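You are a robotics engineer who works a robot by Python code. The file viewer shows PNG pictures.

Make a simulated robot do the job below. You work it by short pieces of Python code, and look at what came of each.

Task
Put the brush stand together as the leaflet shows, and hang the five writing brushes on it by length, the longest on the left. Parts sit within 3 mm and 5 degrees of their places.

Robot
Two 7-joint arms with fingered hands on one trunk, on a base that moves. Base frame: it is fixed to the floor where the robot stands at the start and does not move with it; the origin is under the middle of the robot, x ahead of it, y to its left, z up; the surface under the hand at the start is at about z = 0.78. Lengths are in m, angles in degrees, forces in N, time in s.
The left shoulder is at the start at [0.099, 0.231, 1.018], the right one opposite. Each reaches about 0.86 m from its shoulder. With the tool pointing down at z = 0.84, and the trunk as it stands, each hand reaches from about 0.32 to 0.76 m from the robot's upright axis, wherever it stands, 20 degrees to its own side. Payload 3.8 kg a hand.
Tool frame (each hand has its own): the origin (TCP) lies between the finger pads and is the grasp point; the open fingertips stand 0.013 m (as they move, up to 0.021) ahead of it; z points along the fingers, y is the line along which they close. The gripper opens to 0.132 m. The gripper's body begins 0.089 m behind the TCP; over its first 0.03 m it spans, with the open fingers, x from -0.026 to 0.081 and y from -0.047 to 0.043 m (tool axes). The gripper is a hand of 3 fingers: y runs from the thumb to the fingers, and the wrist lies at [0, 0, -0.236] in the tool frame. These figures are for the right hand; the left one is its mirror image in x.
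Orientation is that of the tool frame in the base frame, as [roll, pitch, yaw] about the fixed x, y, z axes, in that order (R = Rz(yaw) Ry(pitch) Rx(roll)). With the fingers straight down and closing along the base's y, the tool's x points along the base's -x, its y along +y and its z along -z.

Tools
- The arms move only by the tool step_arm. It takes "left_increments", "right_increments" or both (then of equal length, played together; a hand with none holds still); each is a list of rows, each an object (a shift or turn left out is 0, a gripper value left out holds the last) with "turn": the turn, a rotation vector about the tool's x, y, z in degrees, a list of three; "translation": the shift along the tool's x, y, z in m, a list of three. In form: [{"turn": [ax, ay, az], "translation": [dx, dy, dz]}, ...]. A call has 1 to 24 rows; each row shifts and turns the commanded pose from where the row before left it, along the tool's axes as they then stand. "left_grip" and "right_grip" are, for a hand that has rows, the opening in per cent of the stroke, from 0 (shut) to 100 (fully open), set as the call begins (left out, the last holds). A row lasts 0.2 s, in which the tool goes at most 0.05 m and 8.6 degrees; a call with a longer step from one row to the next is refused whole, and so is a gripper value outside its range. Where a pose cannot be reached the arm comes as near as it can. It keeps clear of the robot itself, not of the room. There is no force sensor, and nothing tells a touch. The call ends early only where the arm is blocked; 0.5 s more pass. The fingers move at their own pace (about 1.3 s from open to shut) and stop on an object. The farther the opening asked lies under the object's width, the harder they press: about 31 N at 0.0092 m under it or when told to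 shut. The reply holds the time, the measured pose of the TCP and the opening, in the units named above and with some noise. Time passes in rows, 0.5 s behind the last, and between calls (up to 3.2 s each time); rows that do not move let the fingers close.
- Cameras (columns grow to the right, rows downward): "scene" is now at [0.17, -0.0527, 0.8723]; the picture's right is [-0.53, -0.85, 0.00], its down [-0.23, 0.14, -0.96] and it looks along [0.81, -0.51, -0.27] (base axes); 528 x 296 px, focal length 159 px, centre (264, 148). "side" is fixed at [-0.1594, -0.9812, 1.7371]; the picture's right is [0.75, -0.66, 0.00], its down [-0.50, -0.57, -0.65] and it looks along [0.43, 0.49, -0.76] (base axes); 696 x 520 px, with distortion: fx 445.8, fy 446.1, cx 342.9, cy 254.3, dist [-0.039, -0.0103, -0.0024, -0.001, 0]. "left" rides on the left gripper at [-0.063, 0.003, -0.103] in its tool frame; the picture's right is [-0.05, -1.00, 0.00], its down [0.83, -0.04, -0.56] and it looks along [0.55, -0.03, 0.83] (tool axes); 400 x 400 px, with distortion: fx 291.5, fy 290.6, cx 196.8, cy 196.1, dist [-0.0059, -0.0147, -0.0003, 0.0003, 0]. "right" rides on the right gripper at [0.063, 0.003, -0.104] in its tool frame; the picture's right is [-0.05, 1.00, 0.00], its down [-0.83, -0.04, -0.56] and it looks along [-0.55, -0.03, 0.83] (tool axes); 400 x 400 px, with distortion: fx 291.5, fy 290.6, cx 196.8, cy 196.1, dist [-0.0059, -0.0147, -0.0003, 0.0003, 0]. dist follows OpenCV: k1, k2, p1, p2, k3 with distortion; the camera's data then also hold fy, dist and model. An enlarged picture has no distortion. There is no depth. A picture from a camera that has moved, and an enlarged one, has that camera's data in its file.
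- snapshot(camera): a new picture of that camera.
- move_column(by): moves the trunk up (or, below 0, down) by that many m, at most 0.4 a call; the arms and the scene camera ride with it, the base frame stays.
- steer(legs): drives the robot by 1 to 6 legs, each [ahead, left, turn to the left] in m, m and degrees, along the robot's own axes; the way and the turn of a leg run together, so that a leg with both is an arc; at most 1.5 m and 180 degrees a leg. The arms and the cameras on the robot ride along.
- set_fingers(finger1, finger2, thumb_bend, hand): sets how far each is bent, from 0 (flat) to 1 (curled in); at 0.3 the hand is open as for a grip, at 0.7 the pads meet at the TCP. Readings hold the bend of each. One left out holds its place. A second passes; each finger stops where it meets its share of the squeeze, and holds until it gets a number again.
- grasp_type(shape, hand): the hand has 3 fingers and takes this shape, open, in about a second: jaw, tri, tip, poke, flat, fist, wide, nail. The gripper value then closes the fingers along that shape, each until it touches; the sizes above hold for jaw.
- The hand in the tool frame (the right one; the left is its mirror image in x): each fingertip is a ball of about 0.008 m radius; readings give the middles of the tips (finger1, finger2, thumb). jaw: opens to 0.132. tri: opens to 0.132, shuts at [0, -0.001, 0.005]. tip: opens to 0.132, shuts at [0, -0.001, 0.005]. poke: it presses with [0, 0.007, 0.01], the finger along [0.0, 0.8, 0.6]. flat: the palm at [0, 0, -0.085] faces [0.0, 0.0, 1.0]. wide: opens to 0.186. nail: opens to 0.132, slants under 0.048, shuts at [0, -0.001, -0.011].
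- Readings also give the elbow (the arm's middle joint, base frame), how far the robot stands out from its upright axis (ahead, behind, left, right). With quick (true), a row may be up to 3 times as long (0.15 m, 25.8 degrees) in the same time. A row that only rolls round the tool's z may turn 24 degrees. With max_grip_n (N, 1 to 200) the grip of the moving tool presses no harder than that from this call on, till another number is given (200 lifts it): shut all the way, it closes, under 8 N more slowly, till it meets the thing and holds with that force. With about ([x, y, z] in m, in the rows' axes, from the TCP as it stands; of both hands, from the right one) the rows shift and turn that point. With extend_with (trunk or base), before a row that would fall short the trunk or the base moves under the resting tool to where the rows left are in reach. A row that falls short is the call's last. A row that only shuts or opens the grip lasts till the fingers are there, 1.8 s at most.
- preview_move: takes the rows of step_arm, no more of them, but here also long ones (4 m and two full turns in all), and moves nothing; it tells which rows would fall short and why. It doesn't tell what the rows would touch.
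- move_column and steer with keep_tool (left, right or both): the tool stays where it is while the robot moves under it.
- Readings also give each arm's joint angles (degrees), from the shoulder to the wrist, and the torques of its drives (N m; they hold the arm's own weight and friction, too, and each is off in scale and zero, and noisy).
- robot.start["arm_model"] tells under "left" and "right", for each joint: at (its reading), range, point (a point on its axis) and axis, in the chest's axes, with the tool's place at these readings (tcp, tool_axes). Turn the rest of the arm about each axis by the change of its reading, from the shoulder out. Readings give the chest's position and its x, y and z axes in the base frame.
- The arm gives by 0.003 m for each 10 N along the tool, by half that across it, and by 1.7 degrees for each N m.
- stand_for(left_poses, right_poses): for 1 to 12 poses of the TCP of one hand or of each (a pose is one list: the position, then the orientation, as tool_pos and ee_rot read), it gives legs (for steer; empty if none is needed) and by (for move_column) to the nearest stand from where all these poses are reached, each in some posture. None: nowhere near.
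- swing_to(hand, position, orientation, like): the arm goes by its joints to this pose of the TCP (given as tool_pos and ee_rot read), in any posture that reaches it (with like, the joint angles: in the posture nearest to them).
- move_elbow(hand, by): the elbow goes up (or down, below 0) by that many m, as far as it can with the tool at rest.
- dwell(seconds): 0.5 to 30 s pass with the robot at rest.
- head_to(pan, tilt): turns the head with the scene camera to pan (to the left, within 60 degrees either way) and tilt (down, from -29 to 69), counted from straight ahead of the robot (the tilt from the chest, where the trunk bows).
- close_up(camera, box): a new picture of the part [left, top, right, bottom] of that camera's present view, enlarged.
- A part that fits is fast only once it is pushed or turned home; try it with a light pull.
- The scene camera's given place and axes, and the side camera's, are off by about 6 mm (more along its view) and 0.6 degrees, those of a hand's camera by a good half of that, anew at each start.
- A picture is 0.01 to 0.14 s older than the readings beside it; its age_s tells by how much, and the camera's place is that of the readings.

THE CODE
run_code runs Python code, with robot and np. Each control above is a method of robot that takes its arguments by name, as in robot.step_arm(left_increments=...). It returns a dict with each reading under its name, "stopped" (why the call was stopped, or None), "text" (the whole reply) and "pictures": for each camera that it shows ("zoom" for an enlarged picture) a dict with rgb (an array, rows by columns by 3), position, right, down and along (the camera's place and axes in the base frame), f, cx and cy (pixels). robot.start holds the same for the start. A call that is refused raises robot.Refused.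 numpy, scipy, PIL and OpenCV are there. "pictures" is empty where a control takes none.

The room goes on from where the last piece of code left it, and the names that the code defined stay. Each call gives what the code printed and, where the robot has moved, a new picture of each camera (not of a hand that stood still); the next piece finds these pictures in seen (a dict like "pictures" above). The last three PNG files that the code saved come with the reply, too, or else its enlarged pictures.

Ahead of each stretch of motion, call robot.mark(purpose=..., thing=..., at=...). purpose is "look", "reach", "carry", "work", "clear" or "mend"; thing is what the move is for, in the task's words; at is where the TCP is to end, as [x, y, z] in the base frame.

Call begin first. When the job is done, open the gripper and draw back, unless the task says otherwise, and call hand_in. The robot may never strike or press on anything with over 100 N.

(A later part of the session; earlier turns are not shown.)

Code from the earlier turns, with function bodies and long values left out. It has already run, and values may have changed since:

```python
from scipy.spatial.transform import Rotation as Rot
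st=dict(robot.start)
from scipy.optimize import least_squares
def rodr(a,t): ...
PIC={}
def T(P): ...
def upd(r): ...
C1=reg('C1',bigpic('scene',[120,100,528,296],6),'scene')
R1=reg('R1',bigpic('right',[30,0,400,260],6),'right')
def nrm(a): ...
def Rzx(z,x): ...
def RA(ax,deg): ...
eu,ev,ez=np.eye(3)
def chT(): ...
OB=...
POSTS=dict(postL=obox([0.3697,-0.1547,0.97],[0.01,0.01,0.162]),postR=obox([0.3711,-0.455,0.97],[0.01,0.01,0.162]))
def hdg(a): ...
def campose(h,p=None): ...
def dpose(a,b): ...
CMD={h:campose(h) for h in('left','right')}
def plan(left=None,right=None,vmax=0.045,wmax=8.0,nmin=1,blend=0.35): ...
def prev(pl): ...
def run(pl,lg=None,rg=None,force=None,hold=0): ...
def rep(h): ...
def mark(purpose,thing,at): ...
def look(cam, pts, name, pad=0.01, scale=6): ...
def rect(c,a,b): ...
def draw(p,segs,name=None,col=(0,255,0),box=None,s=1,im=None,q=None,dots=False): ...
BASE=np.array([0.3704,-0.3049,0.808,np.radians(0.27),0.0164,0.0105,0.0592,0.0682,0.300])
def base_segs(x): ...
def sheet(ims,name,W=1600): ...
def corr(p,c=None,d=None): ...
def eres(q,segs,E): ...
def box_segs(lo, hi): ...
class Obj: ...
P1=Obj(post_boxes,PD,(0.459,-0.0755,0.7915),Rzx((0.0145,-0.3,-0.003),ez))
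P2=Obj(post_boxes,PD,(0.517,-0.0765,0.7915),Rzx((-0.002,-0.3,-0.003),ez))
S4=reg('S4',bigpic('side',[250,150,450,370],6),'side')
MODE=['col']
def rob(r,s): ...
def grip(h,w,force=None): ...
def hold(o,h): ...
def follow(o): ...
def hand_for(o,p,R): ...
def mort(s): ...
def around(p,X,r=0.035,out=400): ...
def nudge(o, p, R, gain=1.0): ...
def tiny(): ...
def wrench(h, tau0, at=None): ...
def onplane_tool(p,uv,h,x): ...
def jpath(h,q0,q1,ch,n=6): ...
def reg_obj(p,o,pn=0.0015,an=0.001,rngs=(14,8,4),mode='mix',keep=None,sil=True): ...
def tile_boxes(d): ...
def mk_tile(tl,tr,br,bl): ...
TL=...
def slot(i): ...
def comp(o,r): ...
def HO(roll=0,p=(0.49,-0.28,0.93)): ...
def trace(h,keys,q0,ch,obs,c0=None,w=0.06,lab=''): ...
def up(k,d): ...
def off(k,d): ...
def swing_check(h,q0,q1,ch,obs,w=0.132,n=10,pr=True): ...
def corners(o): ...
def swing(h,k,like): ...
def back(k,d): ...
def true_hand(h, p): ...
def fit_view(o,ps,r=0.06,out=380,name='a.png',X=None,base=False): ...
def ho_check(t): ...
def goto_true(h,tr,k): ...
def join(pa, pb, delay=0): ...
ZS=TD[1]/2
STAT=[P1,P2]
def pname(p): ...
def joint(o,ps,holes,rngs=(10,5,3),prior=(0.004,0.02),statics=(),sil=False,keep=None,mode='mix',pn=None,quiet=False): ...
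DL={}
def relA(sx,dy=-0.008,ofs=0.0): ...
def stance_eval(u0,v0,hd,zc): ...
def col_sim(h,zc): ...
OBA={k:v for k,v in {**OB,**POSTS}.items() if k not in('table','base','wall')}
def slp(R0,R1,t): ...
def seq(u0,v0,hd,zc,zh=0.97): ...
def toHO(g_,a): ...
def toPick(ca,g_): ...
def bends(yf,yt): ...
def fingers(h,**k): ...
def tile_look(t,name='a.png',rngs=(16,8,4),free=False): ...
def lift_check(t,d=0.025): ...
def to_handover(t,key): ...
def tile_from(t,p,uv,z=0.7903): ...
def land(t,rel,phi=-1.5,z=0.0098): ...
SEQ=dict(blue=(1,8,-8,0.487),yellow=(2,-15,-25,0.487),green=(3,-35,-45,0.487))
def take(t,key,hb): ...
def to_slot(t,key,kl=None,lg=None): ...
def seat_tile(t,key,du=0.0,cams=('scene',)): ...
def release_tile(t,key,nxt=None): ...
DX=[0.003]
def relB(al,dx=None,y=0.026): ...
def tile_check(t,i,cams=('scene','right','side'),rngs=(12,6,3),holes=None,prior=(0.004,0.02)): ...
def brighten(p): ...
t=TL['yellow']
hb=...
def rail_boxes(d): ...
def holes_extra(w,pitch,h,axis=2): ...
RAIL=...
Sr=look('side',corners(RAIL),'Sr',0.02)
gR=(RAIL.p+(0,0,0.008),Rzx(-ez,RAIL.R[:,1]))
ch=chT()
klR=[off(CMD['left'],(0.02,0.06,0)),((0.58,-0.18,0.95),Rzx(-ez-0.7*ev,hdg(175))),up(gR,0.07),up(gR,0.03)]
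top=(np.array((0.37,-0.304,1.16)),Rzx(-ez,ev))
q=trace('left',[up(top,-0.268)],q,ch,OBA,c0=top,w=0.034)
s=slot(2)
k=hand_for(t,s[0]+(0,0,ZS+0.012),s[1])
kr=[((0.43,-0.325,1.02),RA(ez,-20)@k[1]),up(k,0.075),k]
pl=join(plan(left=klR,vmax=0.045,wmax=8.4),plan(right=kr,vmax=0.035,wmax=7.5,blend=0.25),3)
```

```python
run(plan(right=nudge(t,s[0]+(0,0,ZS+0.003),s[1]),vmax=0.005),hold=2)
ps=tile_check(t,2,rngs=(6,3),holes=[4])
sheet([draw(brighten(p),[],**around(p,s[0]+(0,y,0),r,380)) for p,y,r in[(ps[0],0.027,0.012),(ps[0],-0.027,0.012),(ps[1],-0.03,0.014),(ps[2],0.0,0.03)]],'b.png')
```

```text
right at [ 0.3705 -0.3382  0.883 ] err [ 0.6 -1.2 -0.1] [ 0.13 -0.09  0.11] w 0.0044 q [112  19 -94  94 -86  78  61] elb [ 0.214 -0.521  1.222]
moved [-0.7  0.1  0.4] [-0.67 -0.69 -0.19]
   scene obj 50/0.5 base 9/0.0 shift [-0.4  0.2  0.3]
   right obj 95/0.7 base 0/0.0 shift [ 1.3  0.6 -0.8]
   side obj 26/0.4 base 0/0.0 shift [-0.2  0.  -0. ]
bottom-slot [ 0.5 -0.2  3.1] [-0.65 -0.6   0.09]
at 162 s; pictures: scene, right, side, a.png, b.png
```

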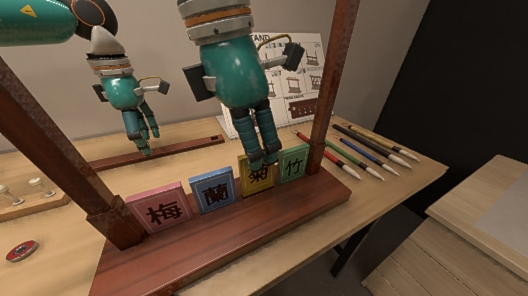

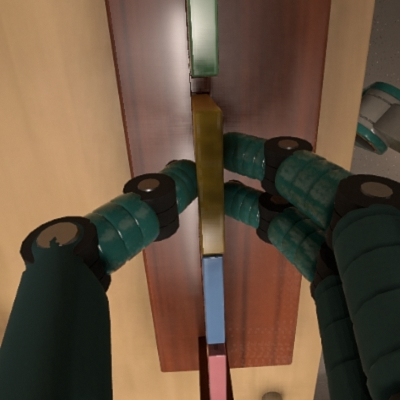

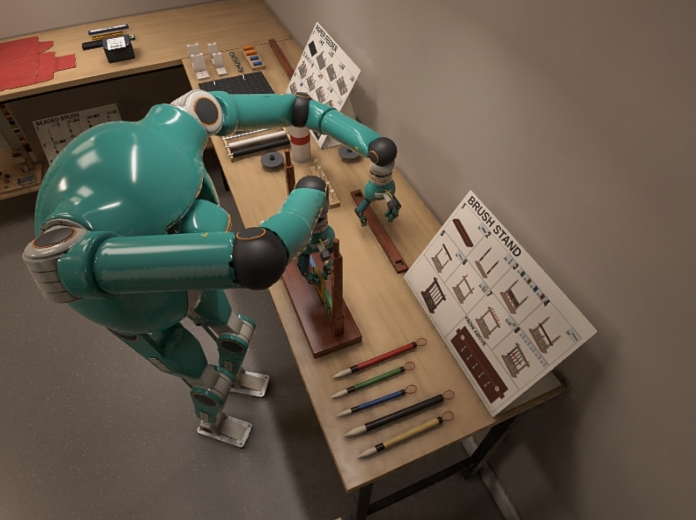

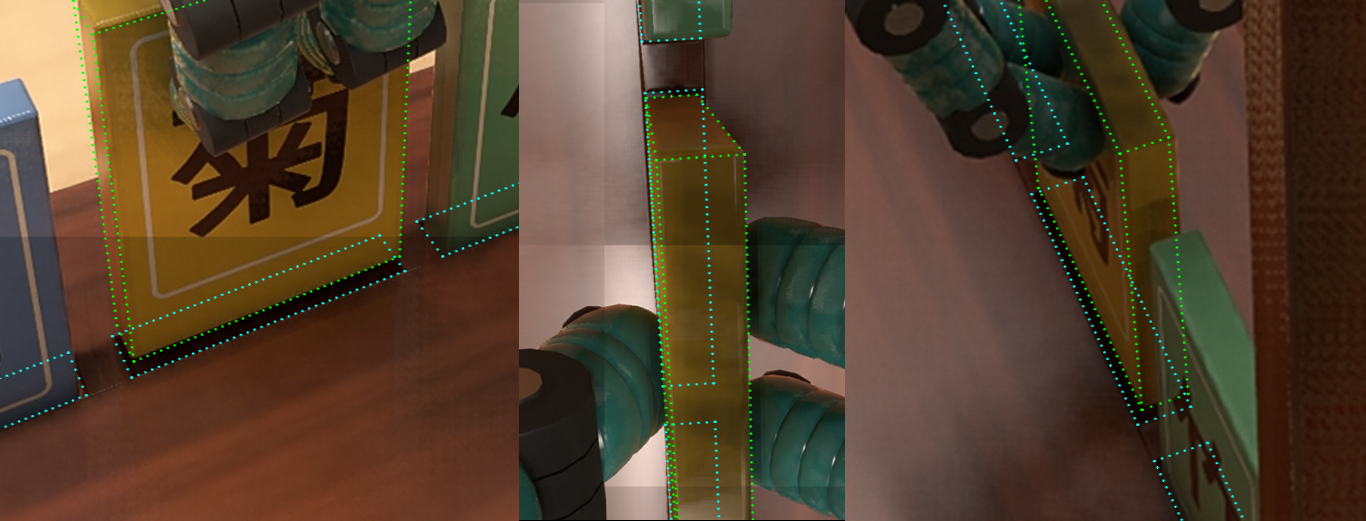

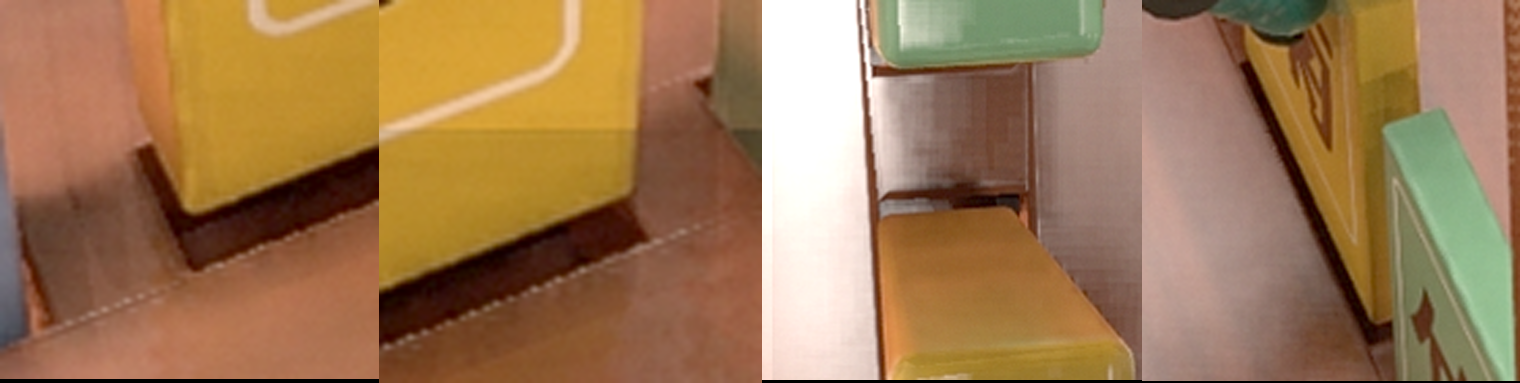

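```python
ps=seat_tile(t,'yellow',-0.0001,cams=('scene','right','side'))
```

```text
right at [ 0.3716 -0.3377  0.8744] err [ 1.9 -0.5  0.4] [-0.03  0.05 -0.33] w 0.0044 q [111  18 -95  93 -86  78  61] elb [ 0.214 -0.521  1.218]
(array([-0.1,  0.1, -0.8]), array([-0.09, -0.11, -0.02]))
depth [ 0.9644  0.5104 -5.4705]
right at [ 0.3707 -0.3379  0.8696] err [ 1.  -0.7  1.6] [-0.02 -0.04 -0.36] w 0.0045 q [111  18 -95  93 -87  78  61] elb [ 0.217 -0.519  1.212]
(array([-0.7,  0.5,  4.5]), array([-0.06, -0.19,  0.03]))
moved [ 0.1 -0.8  1.4] [-0.26 -0.35 -0.33]
   scene obj 40/0.4 base 0/0.0 shift [-0.4  0.5  0.1]
   right obj 105/0.8 base 0/0.0 shift [ 1.2 -0.1  0.2]
   side obj 23/0.7 base 0/0.0 shift [-0.2 -0.  -0. ]
bottom-slot [ 0.6 -0.6 -8.9] [-0.67 -0.54 -0.77]
at 164 s; pictures: scene, right, side, a.png
```

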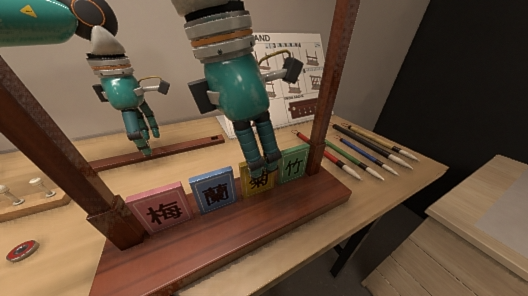

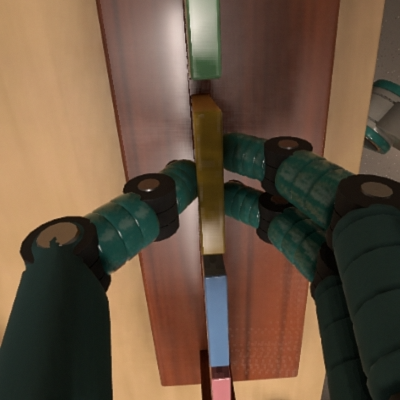

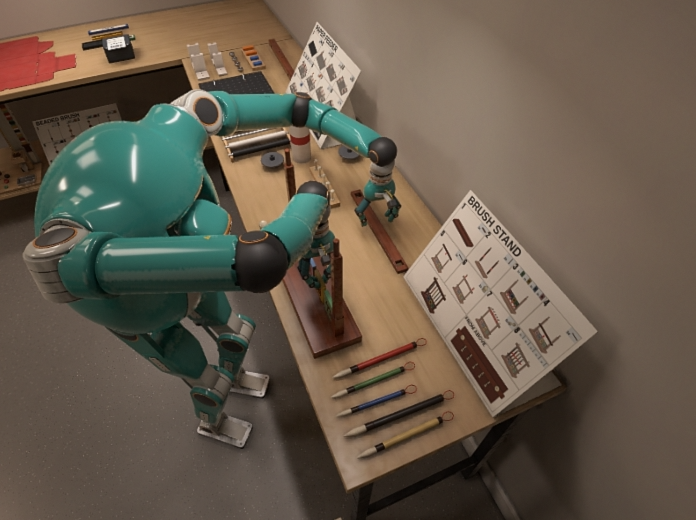

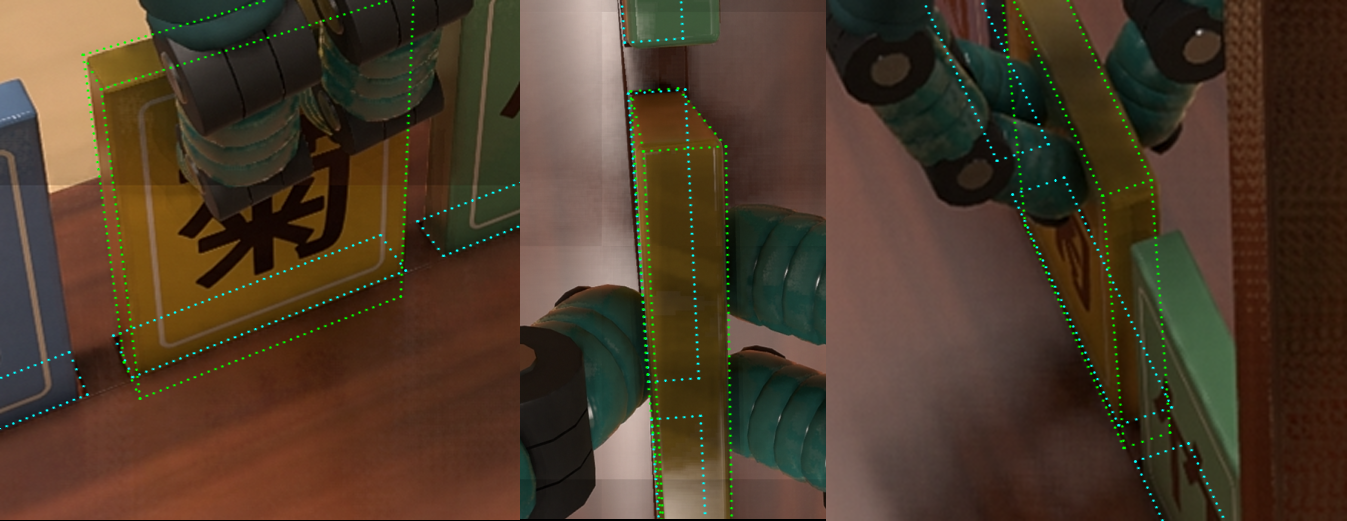

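```python
Rp=Rzx(-ez,hdg(215))
c=CMD['right']; mark('clear','the yellow tile',(0.22,-0.62,1.04))
run(plan(right=up(c,0.002),vmax=0.004),rg=0.034,hold=2); c=CMD['right']
ks=[back(c,0.05),((0.35,-0.33,1.12),RA(ez,-35)@Rzx(-ez,-ev)),((0.29,-0.44,1.17),Rp),((0.22,-0.60,1.12),Rp),((0.21,-0.62,1.02),Rp)]
trace('right',ks,st['right_joint angles'],chT(),OBA,w=0.034)
pl=plan(right=ks,vmax=0.045)
if prev(pl): run(pl)
t.h=None; t.p=s[0]+(0,0,ZS-0.0095); t.R=s[1]; STAT.append(t)
Lr=look('left',[RAIL.p+RAIL.R[:,1]*y+(x,0,0) for y in(-0.06,0.175) for x in(-.02,.02)],'Lr',0.01,scale=3)
RAIL.fit([Lr],rngs=(10,5,3),sil=False,mode='mix',prior=((0.005,0.005,0.002),(0.002,0.002,0.02))); RAIL.show(Lr,s=0.6,name='a.png');
```

```text
right at [ 0.3706 -0.3379  0.8698] err [ 0.9 -0.7 -0.2] [-0.04  0.01 -0.36] w 0.0318 q [111  18 -95  93 -86  78  61] elb [ 0.215 -0.52   1.213]
 right 17 rows q [109  83 -85 116 -74  84  74] elb [-0.08 -0.69  1.28] min clear 42 postR @3 end 167 margin 18 jump 6 err 0.0
17 rows: every row is in reach
right at [ 0.2109 -0.6203  1.0216] err [ 0.9 -0.3  1.6] [ 0.08 -0.05 -0.2 ] w 0.0339 q [107  82 -85 115 -74  84  74] elb [-0.077 -0.69   1.277]
p [ 0.6151 -0.1583  0.7869] moved [ 0.7  0.9 -0.6] [-0.03  0.    0.08] n,med [(73, 0.73)]
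at 169 s; pictures: scene, right, side, a.png
```

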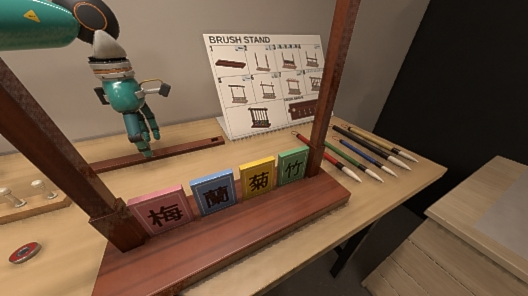

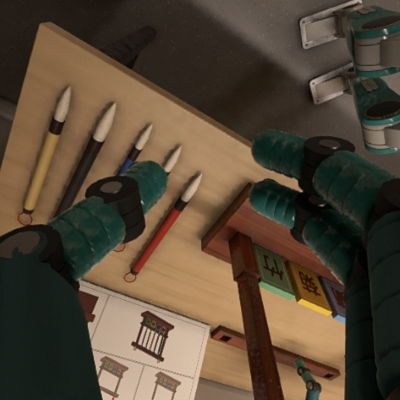

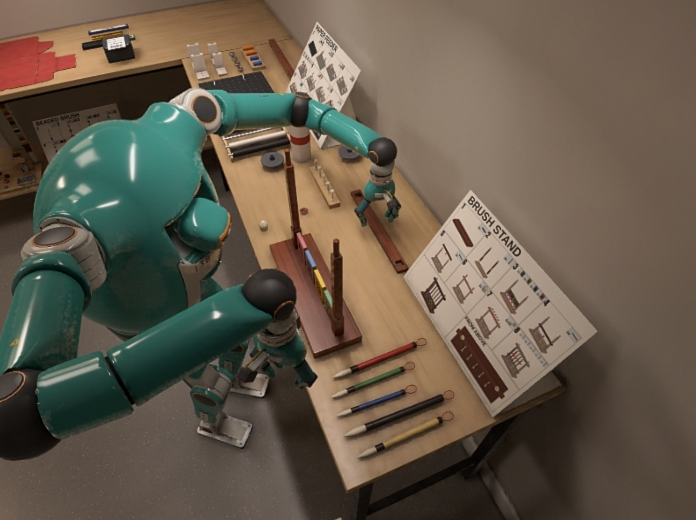

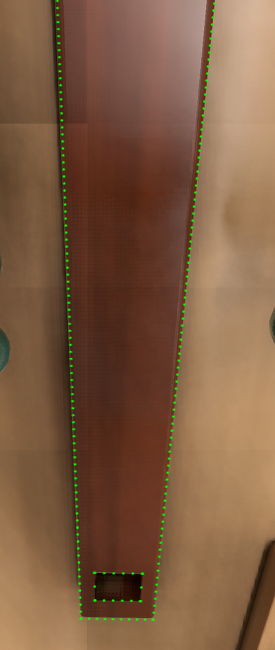

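```python
allc=np.vstack([corners(o) for o in TL.values()])
Ct=look('scene',allc,'Ct',0.02); Ct['d']=DL['scene'].copy(); St=look('side',allc,'St',0.02); St['d']=DL['side'].copy(); Rt_=look('right',allc,'Rt',0.02)
for k_,i in dict(pink=0,blue=1,yellow=2,green=3).items():
    o=TL[k_]; s=slot(i); o.p=s[0]+(0,0,ZS-0.0095); o.R=s[1].copy()
    o.fit([Ct,St],rngs=(8,4,3),sil=False,prior=((0.002,0.001,0.003),(0.02,0.05,0.02)),keep=lambda P,p:P[:,1]>-0.028,others=[x for x in STAT if x is not o],quiet=True)
    print(k_,*dpose((o.p-o.R[:,1]*ZS,o.R),s),'top',(o.p+o.R[:,1]*ZS)[2].round(4))
im=Ct['rgb'].copy()
for o in TL.values(): im=o.show(Ct,im)
sheet([im],'a.png',1100)
g=(np.r_[RAIL.p[:2],0.7958],Rzx(-ez,RAIL.R[:,1])); tau0=list(st['left_joint torques'])
mark('reach','the lower rail',g[0]); run(plan(left=[up(g,0.012),g],vmax=0.014),lg=0.048,hold=1); print(wrench('left',tau0))
if abs(campose('left')[0][2]-g[0][2])<0.003: grip('left',0,force=200); print(wrench('left',tau0))
```

```text
pink [-0.3  0.  -9.7] [ 0.12 -0.06  0.36] top 0.8785
blue [ 0.5  0.8 -9.9] [ 0.04 -0.27  0.31] top 0.8783
yellow [ -0.6  -0.1 -10.1] [ 0.03  0.27 -0.13] top 0.8782
green [-0.  -0.4 -9.8] [-0.4  -0.22 -0.68] top 0.8785
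left at [ 0.6128 -0.156   0.7971] err [-2.3  2.3  1.3] [-0.11  0.37 -0.22] w 0.0462 q [  46   61  -36   93 -111   89 -113] elb [0.483 0.109 1.044]
(array([0.3, 0.2, 2. ]), array([0.01, 0.25, 0.01]))
left at [ 0.6126 -0.156   0.7966] err [-2.5  2.3  0.8] [-0.13  0.38 -0.23] w 0.0289 q [  46   61  -36   93 -112   89 -113] elb [0.483 0.109 1.044]
   tips [[-0.0117, 0.0233, 0.0049], [0.0115, 0.0229, 0.0048], [0.0004, -0.0209, 0.0036]]
(array([-0.5,  0.4, -0.1]), array([-0.04, -0.07,  0.04]))
at 171 s; pictures: scene, left, side, a.png
```

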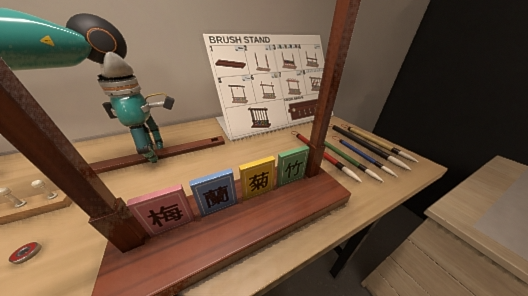

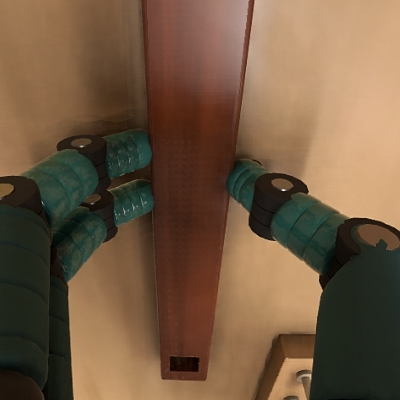

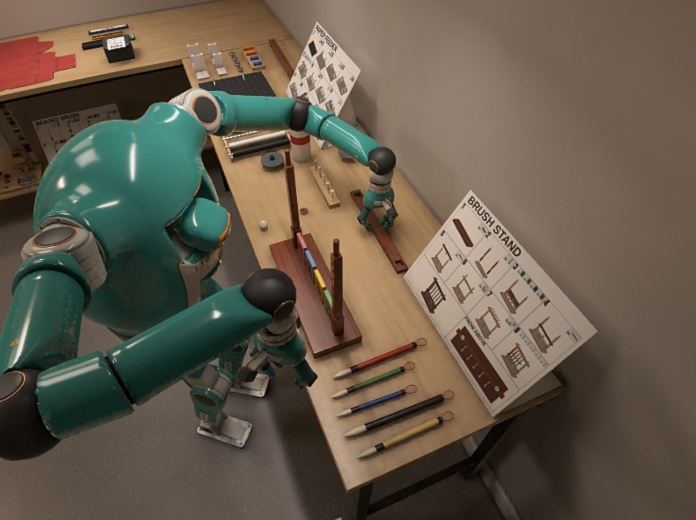

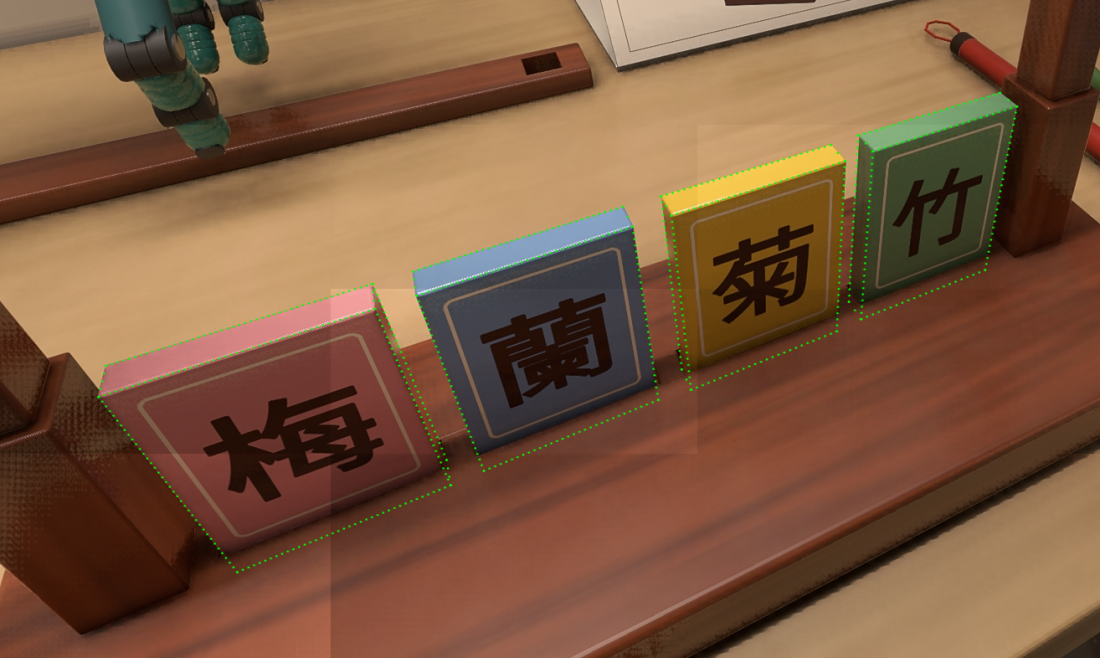

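```python
Lr=look('left',[RAIL.p+RAIL.R[:,1]*y+(x,0,0) for y in(-0.06,0.175) for x in(-.02,.02)],'Lr',0.01,scale=3)
RAIL.p[0]-=0.0012; RAIL.fit([Lr],rngs=(10,5,3),sil=False,mode='mix',prior=((0.003,0.002,0.001),(0.002,0.01,0.02))); hold(RAIL,'left'); print(RAIL.rel)
Rb=rodr(ez,BASE[3]); kt=hand_for(RAIL,(BASE[0],BASE[1],1.155),Rb); c=CMD['left']
ks=[off(c,(-0.005,0.005,0.08)),(np.array((0.55,-0.22,1.13)),c[1]),(np.array((0.45,-0.29,1.178)),kt[1]),kt]
trace('left',ks,st['left_joint angles'],chT(),OBA,w=0.034)
pl=plan(left=ks,vmax=0.04)
if prev(pl):
    mark('carry','the lower rail',kt[0]); run(pl)
    upd(robot.head_to(pan=30,tilt=2)); rep('left')
tiny()
```

```text
p [ 0.6143 -0.156   0.7879] moved [0.4 2.3 1. ] [0.01 0.08 0.03] n,med [(74, 0.5)] 
(array([0.0001, 0.0017, 0.0086]), array([[ 0.0045,  1.    , -0.0004],
       [ 1.    , -0.0045, -0.0049],
       [-0.0049, -0.0004, -1.    ]]))
 left 14 rows q [110  52 -51 109 -65 110 -55] elb [ 0.5  -0.06  1.28] min clear 98 roll @0 end 102 margin 0 jump 9 err 0.0
16 rows: every row is in reach
left at [ 0.3686 -0.3013  1.1656] err [0.3 2.6 1.9] [-0.28  0.25  0.07] w 0.0288 q [122  59 -66 110 -58 101 -61] elb [ 0.491 -0.037  1.326]
left at [ 0.3699 -0.3025  1.1639] err [1.5 1.5 0.3] [-0.36  0.25  0.1 ] w 0.0288 q [122  59 -66 110 -58 101 -61] elb [ 0.491 -0.033  1.329]
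at 176 s; pictures: scene, left, side, z.png
```

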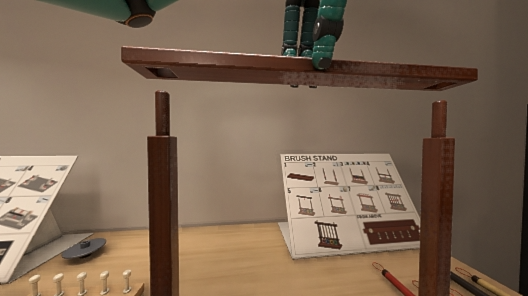

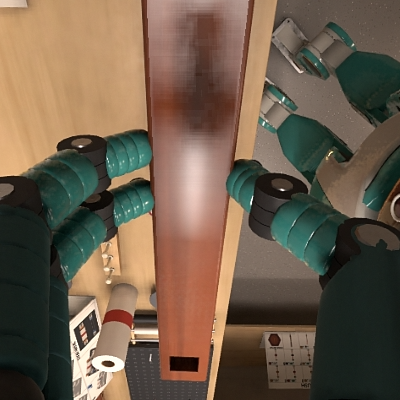

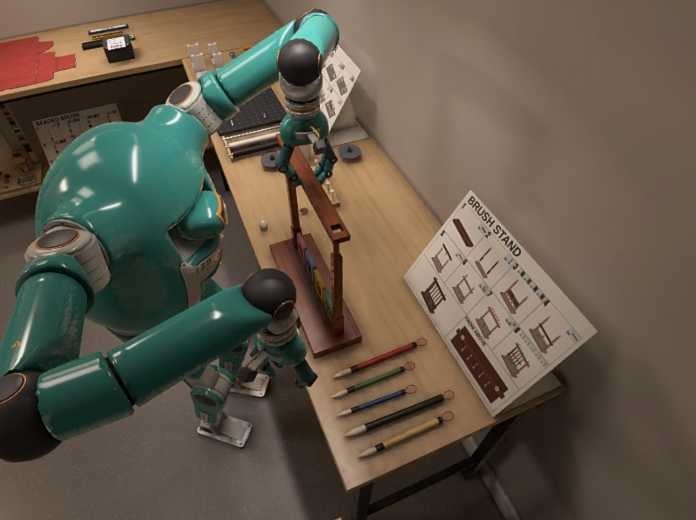

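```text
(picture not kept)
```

```python
def cyl_edges(z0,z1,r,n=32,caps=(),r1=None,c=(0,0)):
    r1=r if r1 is None else r1; out=[]; a=np.arange(n)*2*np.pi/n; e=lambda t:np.array([np.cos(t),np.sin(t),0]); C=np.array([c[0],c[1],0.]); sl=(r-r1)/(z1-z0)
    nn=lambda t:nrm(e(t)+ez*sl)
    for t in a: out.append((C+e(t)*r+ez*z0,C+e(t)*r1+ez*z1,nn(t-np.pi/n),nn(t+np.pi/n)))
    m=16
    for sgn in caps:
        zz,rr=(z1,r1) if sgn>0 else (z0,r)
        for t in np.arange(m)*2*np.pi/m: out.append((C+e(t-np.pi/m)*rr*1.013+ez*zz,C+e(t+np.pi/m)*rr*1.013+ez*zz,ez*sgn,nn(t)))
    return out
def _vis(o,q,sil=False):
    c=(T(q['position'])-o.p)@o.R; L=o.local(); d=c-L[:,0]; d/=np.linalg.norm(d,axis=1,keepdims=True)
    f1=(d*L[:,2]).sum(1)>0; f2=(d*L[:,3]).sum(1)>0; cs=(L[:,2]*L[:,3]).sum(1); same=cs>1-1e-9; smooth=(cs>0.9)&~same
    return np.where(np.where(smooth,f1^f2,((f1^f2)|(same&f1)) if sil else (f1|f2)))[0]
Obj.vis=_vis
_loc={}
def _local(o,dims=None):
    d=o.dims if dims is None else dims; key=(id(o.boxes),id(o.extra),d.tobytes())
    if key not in _loc:
        if len(_loc)>300: _loc.clear()
        L=[e for b in o.boxes(d) for e in box_segs(*b)]+(o.extra(d) if o.extra else []); _loc[key]=np.array(L)
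    return _loc[key]
Obj.local=_local
spig=lambda d:cyl_edges(d[1]+d[3]+d[5],d[1]+d[3]+d[5]+0.040,0.006)
for P in(P1,P2): P.extra=spig
def mfit(objs,ps,rngs=(10,5,3),fixed=(),holes=None,mode='mix',pn=None,quiet=False):
    # objs: (obj, pos sigma, rot sigma, keep, sil); pictures of one camera share one offset
    st0=[(o[0].p.copy(),o[0].R.copy()) for o in objs]; cams=sorted({p['cam'] for p in ps}); n=len(objs); SB=base_segs(BASE)
    d0={c:[p for p in ps if p['cam']==c][0].get('d',np.zeros(6)).copy() for c in cams}; dc={c:d0[c].copy() for c in cams}
    allo=[o[0] for o in objs]+[o[0] for o in fixed]
    for rg in rngs:
        for p in ps: p['d']=dc[p['cam']]
        MODE[0]=mode
        Eo=[[o[0].meas(p,rg,0,o[4],o[3],2.5,[x for x in allo if x is not o[0]]) for o in objs] for p in ps]
        Ef=[[(o[0].segs(),o[0].meas(p,min(rg,7),0,o[2],o[1],2.5,[x for x in allo if x is not o[0]])) for o in fixed] for p in ps]; sc=max(1,rg/4)
        def f(x):
            r=[]; Ss=[]
            for j,o in enumerate(objs):
                xx=x[6*j:6*j+6]; Ss.append(o[0].segs(xx)); r+=[(o[0].p+xx[:3]-st0[j][0])/o[1],(Rot.from_rotvec(xx[3:])*Rot.from_matrix(o[0].R@st0[j][1].T)).as_rotvec()/o[2]]
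            for k,c in enumerate(cams):
                d=x[6*(n+k):6*(n+k)+6]-d0[c]; sg=(pn or {}).get(c,{'side':(0.0005,0.0005),'scene':(0.001,0.002)}.get(c,(0.0015,0.002))); r+=[d[:3]/sg[0],d[3:]/sg[1]]
            for i,p in enumerate(ps):
                k=cams.index(p['cam']); q=corr(p,None,x[6*(n+k):6*(n+k)+6])
                r+=[rob(eres(q,S,E),sc)/3 for S,E in zip(Ss,Eo[i])]+[rob(eres(q,S,E),sc)/3 for S,E in Ef[i]]
            return np.concatenate(r)
        x=least_squares(f,np.r_[np.zeros(6*n),np.concatenate([dc[c] for c in cams])],x_scale=0.001).x
        for j,o in enumerate(objs): o[0].p=o[0].p+x[6*j:6*j+3]; o[0].R=Rot.from_rotvec(x[6*j+3:6*j+6]).as_matrix()@o[0].R
        for k,c in enumerate(cams): dc[c]=x[6*(n+k):6*(n+k)+6]
    for p in ps: p['d']=dc[p['cam']]
    for c in cams: DL[c]=dc[c].copy()
    if not quiet:
        for j,o in enumerate(objs): print(' moved',*dpose((o[0].p,o[0].R),st0[j]),end=';')
        print()
        for i,p in enumerate(ps):
            q=corr(p); print('  ',p['cam'],['%d/%.1f'%(len(E),np.median(np.abs(eres(q,S,E))) if len(E) else 0) for S,E in [(o[0].segs(),E) for o,E in zip(objs,Eo[i])]+Ef[i]],(T(q['position']-corr(p,None,np.zeros(6))['position'])*1000).round(1),np.degrees(p['d'][3:]).round(2))
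def ptop(P,s=0.299): return P.p+P.R[:,2]*s
def lk(c,pts,pad=0.012,scale=6):
    p=look(c,pts,'tmp%d'%len(PIC),pad,scale); PIC.pop(pname(p)); PIC['cur_'+c]=p
    if c in DL: p['d']=DL[c].copy()
    return p
abovebase=lambda P,p:P[:,2]>0.0215
def rail_check(o=None,rngs=(12,6,3),zrel=-1,side_all=True):
    o=o or RAIL; follow(o); ends=[o.p+o.R[:,1]*s_*0.15 for s_ in(1,-1)]
    ps=[lk('scene',[e+(0,0.03,0.02),e+(0,-0.03,0.02),e+(0,0.02,-0.16),ptop(P,0.33)]) for e,P in zip(ends,(P1,P2))]
    ps+=[lk('side',[ends[0]+(0,0.03,0),ends[1]-(0,0.03,0),P1.p,P2.p,ptop(P1,0.34),ptop(P2,0.34)],0.02),lk('left',[ends[0]+(x,y,0) for x in(-.02,.02) for y in(0.03,-0.09)]+[ptop(P1,0.34)],0.005)]
    mfit([(o,0.003,0.015,None,False),(P1,0.0004,0.01,abovebase,True),(P2,0.0004,0.01,abovebase,True)],ps,rngs,fixed=[(x,lambda P,p:P[:,1]>-0.028,False) for x in TL.values()])
    hold(o,'left'); out=[]
    for s_,P,nm in((1,P1,'L'),(-1,P2,'R')):
        h_=o.p+o.R[:,1]*s_*0.15-o.R[:,2]*o.dims[2]/2; d=(h_-ptop(P))@P.R; out.append(d); print(nm,'hole bottom - shoulder',(d*1000).round(1),'yaw',dpose((o.p,o.R),(P.p,P.R))[1],'post top',ptop(P))
    ims=[]
    for p,X in[(ps[0],ends[0]),(ps[1],ends[1]),(ps[2],ends[0]),(ps[2],ends[1]),(ps[3],ends[0])]:
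        k=around(p,X-(0,0,0.008 if p['cam']!='left' else 0),0.032 if p['cam']!='left' else 0.022,400); im=o.show(p,**k)
        for P in(P1,P2): im=P.show(p,im,col=(0,255,255),**k)
        ims.append(im)
    sheet(ims,'a.png',1250); return ps,out
DL['scene']=np.zeros(6); DL.pop('left',None)
ps,out=rail_check(rngs=(16,8,4,3))
```

```text
moved [ 0.2 -1.1 -1.1] [-0.04  0.93  0.11]; moved [-0.1  0.   0.2] [-0.23  0.17  0.01]; moved [-0.3  0.1  0.1] [-0.    0.15 -0.19];
   scene ['44/0.4', '62/0.9', '0/0.0', '0/0.0', '0/0.0', '0/0.0', '0/0.0'] [ 1.3  1.  -1. ] [-0.05 -0.11  0.05]
   scene ['74/0.7', '0/0.0', '63/0.8', '0/0.0', '0/0.0', '0/0.0', '0/0.0'] [ 1.3  1.  -1. ] [-0.05 -0.11  0.05]
   side ['101/0.7', '57/0.3', '116/1.0', '46/0.6', '62/0.6', '58/0.3', '40/0.5'] [-0.3 -0.1 -0.1] [-0.01  0.   -0.01]
   left ['72/0.3', '0/0.0', '0/0.0', '0/0.0', '0/0.0', '0/0.0', '0/0.0'] [-0.3 -0.8 -1.4] [ 0.03 -0.   -0.  ]
L hole bottom - shoulder [-0.  -1.1 58.1] yaw [-0.17  1.    0.2 ] post top [ 0.3701 -0.1528  1.0882]
R hole bottom - shoulder [ 1.5  0.2 60.3] yaw [-0.4   1.03  0.4 ] post top [ 0.3712 -0.4538  1.0881]
at 176 s; pictures: a.png
```

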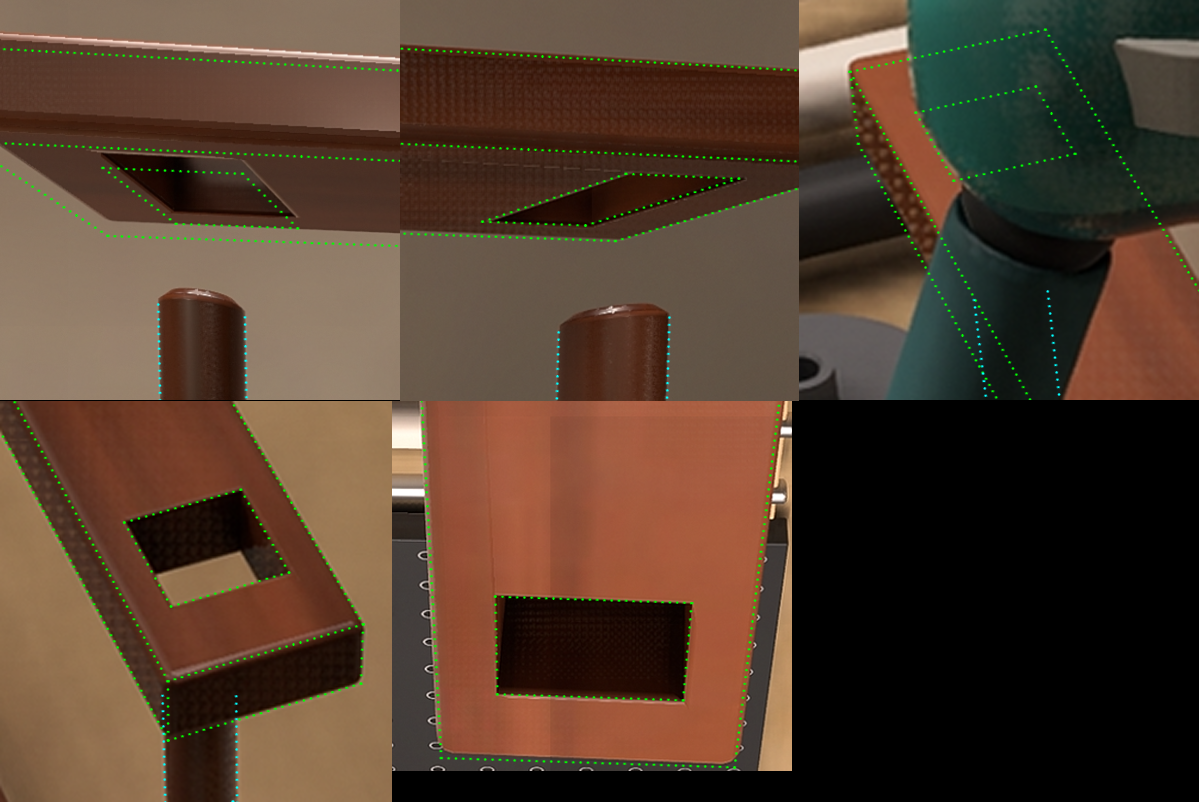

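```python
RAIL.R=RA(eu,0.4)@RAIL.R; RAIL.p=RAIL.p+(0,0,0.001); hold(RAIL,'left')
def rail_target(o,hL,hR,dL=(0,0),dR=(0,0),s=0.299):
    a=ptop(P1,s)+(dL[0],dL[1],hL); b=ptop(P2,s)+(dR[0],dR[1],hR); y=nrm(a-b); x=nrm(np.cross(y,ez)); R=np.array([x,y,np.cross(x,y)]).T
    return a,b,R
a_,b_,R_=rail_target(RAIL,0.005,0.012); pc=a_-R_[:,1]*0.15+R_[:,2]*RAIL.dims[2]/2
k=nudge(RAIL,pc,R_); mark('work','the lower rail, over the posts',k[0])
run(plan(left=[up(k,0.045),k],vmax=0.015),hold=2)
ps,out=rail_check(rngs=(12,6,3))
```

```text
left at [ 0.3677 -0.3013  1.1131] err [0.5 1.5 1.2] [ 0.14  0.14 -0.08] w 0.0288 q [118  60 -68 117 -64  95 -58] elb [ 0.501 -0.033  1.309]
 moved [-0.7 -0.4 -0.9] [-0.15  0.1  -0.05]; moved [-0.1  0.   0.1] [-0.05  0.03  0.01]; moved [-0.1  0.1 -0. ] [ 0.06 -0.04 -0.16];
   scene ['82/0.5', '52/0.6', '0/0.0', '0/0.0', '0/0.0', '0/0.0', '0/0.0'] [ 0.7  1.  -0.9] [-0.08 -0.11  0.07]
   scene ['63/0.5', '0/0.0', '58/0.6', '0/0.0', '0/0.0', '0/0.0', '0/0.0'] [ 0.7  1.  -0.9] [-0.08 -0.11  0.07]
   side ['92/0.4', '48/0.3', '86/1.0', '46/0.6', '60/0.6', '59/0.3', '39/0.6'] [-0.3 -0.1 -0.1] [-0.01  0.   -0.01]
   left ['58/0.8', '14/0.6', '0/0.0', '0/0.0', '0/0.0', '0/0.0', '0/0.0'] [-0.7 -1.1 -2.2] [ 0.05  0.01 -0.01]
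L hole bottom - shoulder [-1.2 -0.6  5.9] yaw [-0.69 -0.23 -0.3 ] post top [ 0.3702 -0.1525  1.0883]
R hole bottom - shoulder [-2.   1.  11.2] yaw [-1.03 -0.13  0.07] post top [ 0.371  -0.454   1.0881]
at 178 s; pictures: scene, left, side, a.png
```

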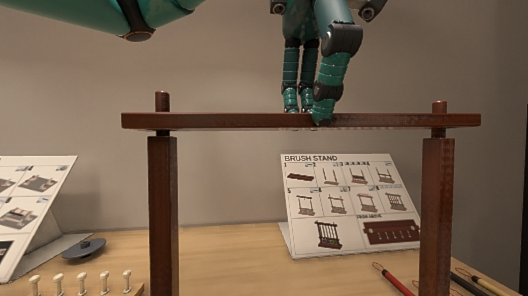

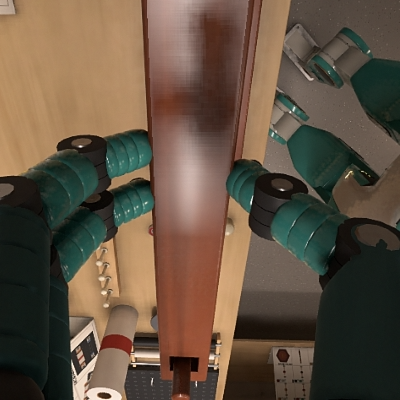

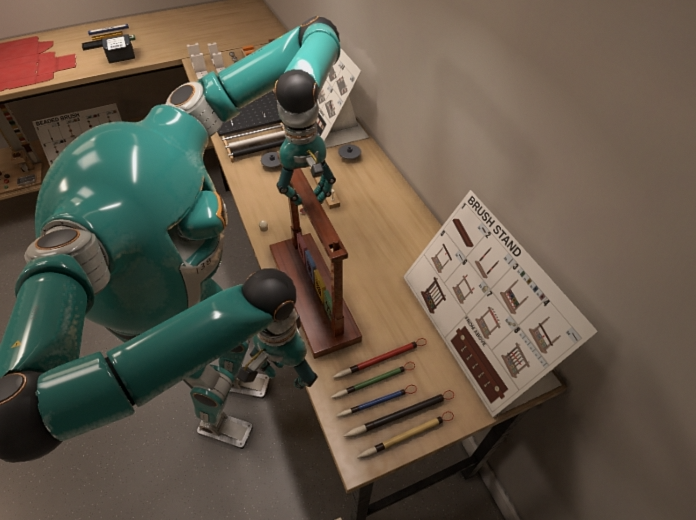

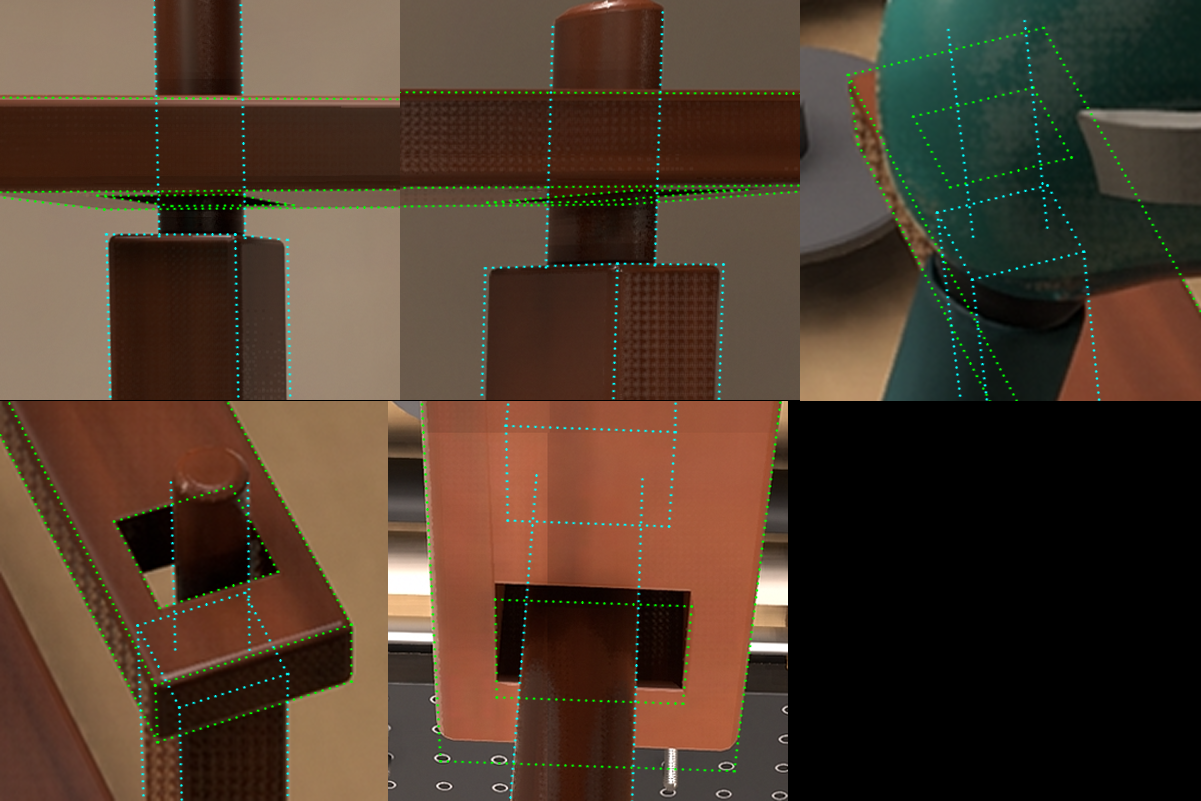

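```python
import inspect
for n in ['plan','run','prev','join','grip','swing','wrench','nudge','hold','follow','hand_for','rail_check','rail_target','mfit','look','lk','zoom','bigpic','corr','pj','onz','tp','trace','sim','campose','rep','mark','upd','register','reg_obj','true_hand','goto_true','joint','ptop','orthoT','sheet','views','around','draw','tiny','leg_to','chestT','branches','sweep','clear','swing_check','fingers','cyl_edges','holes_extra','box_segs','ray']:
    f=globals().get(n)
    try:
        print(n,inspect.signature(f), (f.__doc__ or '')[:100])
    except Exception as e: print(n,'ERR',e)
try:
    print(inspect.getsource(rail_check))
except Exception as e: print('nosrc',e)
print(CMD)
print(st.keys())
tiny()
```

```text
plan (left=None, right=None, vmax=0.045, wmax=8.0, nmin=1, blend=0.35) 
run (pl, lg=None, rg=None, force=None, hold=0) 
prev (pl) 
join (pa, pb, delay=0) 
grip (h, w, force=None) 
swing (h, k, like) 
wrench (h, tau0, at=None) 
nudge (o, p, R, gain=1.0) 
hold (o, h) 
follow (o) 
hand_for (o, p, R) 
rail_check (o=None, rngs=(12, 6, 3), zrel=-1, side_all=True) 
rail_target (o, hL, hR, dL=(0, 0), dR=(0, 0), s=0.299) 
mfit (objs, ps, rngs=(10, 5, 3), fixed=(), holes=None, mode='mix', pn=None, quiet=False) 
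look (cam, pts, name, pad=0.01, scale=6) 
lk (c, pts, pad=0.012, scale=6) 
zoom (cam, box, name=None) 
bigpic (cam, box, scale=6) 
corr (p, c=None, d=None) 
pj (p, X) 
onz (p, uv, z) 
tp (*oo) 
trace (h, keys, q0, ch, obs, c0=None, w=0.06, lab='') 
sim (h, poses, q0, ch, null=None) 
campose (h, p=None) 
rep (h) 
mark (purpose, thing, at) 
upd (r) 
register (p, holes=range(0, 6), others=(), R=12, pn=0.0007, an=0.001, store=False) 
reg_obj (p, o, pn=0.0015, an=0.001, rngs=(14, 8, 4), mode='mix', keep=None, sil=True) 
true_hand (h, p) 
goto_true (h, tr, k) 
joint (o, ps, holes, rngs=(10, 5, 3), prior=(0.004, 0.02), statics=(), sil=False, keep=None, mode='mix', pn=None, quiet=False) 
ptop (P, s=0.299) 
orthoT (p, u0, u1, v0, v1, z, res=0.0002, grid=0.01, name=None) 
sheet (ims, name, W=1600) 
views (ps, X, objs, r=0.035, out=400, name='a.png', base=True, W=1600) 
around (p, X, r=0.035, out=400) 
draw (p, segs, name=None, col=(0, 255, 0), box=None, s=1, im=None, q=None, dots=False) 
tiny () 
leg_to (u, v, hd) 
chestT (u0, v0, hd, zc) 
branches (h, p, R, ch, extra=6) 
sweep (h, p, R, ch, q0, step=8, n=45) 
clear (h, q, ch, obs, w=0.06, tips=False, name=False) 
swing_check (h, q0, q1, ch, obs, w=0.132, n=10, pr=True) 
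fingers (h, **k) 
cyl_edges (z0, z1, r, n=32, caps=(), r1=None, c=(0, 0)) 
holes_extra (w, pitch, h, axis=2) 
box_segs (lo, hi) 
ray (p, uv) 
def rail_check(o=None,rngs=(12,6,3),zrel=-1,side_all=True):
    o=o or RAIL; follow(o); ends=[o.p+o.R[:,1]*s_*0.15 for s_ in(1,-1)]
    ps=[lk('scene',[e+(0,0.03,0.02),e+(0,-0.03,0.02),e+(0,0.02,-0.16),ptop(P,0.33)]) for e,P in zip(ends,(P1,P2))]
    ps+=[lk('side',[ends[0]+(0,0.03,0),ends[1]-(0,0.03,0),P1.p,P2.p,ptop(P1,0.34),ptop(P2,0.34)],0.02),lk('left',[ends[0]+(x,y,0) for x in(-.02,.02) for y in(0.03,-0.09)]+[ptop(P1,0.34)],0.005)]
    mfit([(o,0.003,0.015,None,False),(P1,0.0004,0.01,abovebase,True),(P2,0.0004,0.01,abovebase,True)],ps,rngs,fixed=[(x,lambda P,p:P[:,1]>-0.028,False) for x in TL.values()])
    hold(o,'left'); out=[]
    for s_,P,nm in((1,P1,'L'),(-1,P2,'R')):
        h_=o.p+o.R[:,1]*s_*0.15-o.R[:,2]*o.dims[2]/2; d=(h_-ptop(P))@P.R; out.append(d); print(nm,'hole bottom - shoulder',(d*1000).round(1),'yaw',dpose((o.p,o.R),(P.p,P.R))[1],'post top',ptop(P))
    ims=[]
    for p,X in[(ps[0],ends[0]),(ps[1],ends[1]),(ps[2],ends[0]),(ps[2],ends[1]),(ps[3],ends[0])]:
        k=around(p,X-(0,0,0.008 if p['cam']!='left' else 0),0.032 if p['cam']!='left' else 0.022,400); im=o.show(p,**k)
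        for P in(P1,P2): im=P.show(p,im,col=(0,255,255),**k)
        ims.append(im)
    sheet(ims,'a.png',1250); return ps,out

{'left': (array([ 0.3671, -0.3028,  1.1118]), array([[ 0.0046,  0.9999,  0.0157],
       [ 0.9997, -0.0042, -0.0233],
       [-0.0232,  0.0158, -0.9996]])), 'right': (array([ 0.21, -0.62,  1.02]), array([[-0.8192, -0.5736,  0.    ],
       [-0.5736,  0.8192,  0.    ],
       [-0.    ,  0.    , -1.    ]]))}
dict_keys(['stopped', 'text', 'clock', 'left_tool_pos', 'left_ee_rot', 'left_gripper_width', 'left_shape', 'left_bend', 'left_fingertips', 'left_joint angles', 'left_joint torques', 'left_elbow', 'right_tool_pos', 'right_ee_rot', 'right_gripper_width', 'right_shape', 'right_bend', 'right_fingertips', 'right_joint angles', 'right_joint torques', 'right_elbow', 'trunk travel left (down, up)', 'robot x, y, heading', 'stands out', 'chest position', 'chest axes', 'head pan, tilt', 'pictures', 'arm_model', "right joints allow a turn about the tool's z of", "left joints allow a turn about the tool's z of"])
at 178 s; pictures: z.png
```

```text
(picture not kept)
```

```python
tiny()
```

```text
at 178 s; pictures: z.png
```

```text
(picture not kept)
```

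```python
tiny()
```

```text
at 178 s; pictures: z.png
```

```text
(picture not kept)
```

```python
tiny()
```

```text
at 178 s; pictures: z.png
```

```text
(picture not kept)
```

```python
print(list(OB.keys()) if isinstance(OB,dict) else len(OB), type(OBA), POSTS)
print(RAIL.dims,P1.dims)
ps,out=rail_check()
```

```text
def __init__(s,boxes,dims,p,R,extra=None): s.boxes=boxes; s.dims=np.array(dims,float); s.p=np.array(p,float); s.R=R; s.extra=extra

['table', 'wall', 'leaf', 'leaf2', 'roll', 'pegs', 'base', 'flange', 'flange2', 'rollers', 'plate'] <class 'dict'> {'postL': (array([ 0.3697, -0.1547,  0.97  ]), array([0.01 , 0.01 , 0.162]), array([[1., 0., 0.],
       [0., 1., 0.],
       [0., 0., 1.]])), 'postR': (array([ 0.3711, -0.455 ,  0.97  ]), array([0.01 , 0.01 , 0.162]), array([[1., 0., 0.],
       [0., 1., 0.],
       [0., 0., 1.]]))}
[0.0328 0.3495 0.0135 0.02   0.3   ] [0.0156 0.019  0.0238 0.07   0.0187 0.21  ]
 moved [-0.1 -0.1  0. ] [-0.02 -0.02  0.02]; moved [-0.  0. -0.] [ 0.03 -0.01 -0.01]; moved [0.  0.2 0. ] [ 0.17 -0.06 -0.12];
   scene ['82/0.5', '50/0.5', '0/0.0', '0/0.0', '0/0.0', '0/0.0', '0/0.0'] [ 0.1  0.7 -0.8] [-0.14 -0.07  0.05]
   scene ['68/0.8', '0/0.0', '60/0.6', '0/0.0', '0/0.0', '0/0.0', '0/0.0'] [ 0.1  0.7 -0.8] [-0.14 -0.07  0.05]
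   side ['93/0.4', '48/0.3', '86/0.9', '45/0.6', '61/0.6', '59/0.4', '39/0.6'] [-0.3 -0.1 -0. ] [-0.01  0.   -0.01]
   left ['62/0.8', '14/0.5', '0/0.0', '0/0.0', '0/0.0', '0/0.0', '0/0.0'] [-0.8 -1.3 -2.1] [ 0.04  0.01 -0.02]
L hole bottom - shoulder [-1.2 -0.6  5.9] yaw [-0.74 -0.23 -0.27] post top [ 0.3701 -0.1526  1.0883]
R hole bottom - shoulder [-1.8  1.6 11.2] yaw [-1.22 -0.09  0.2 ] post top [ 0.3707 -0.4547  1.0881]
at 178 s; pictures: a.png
```

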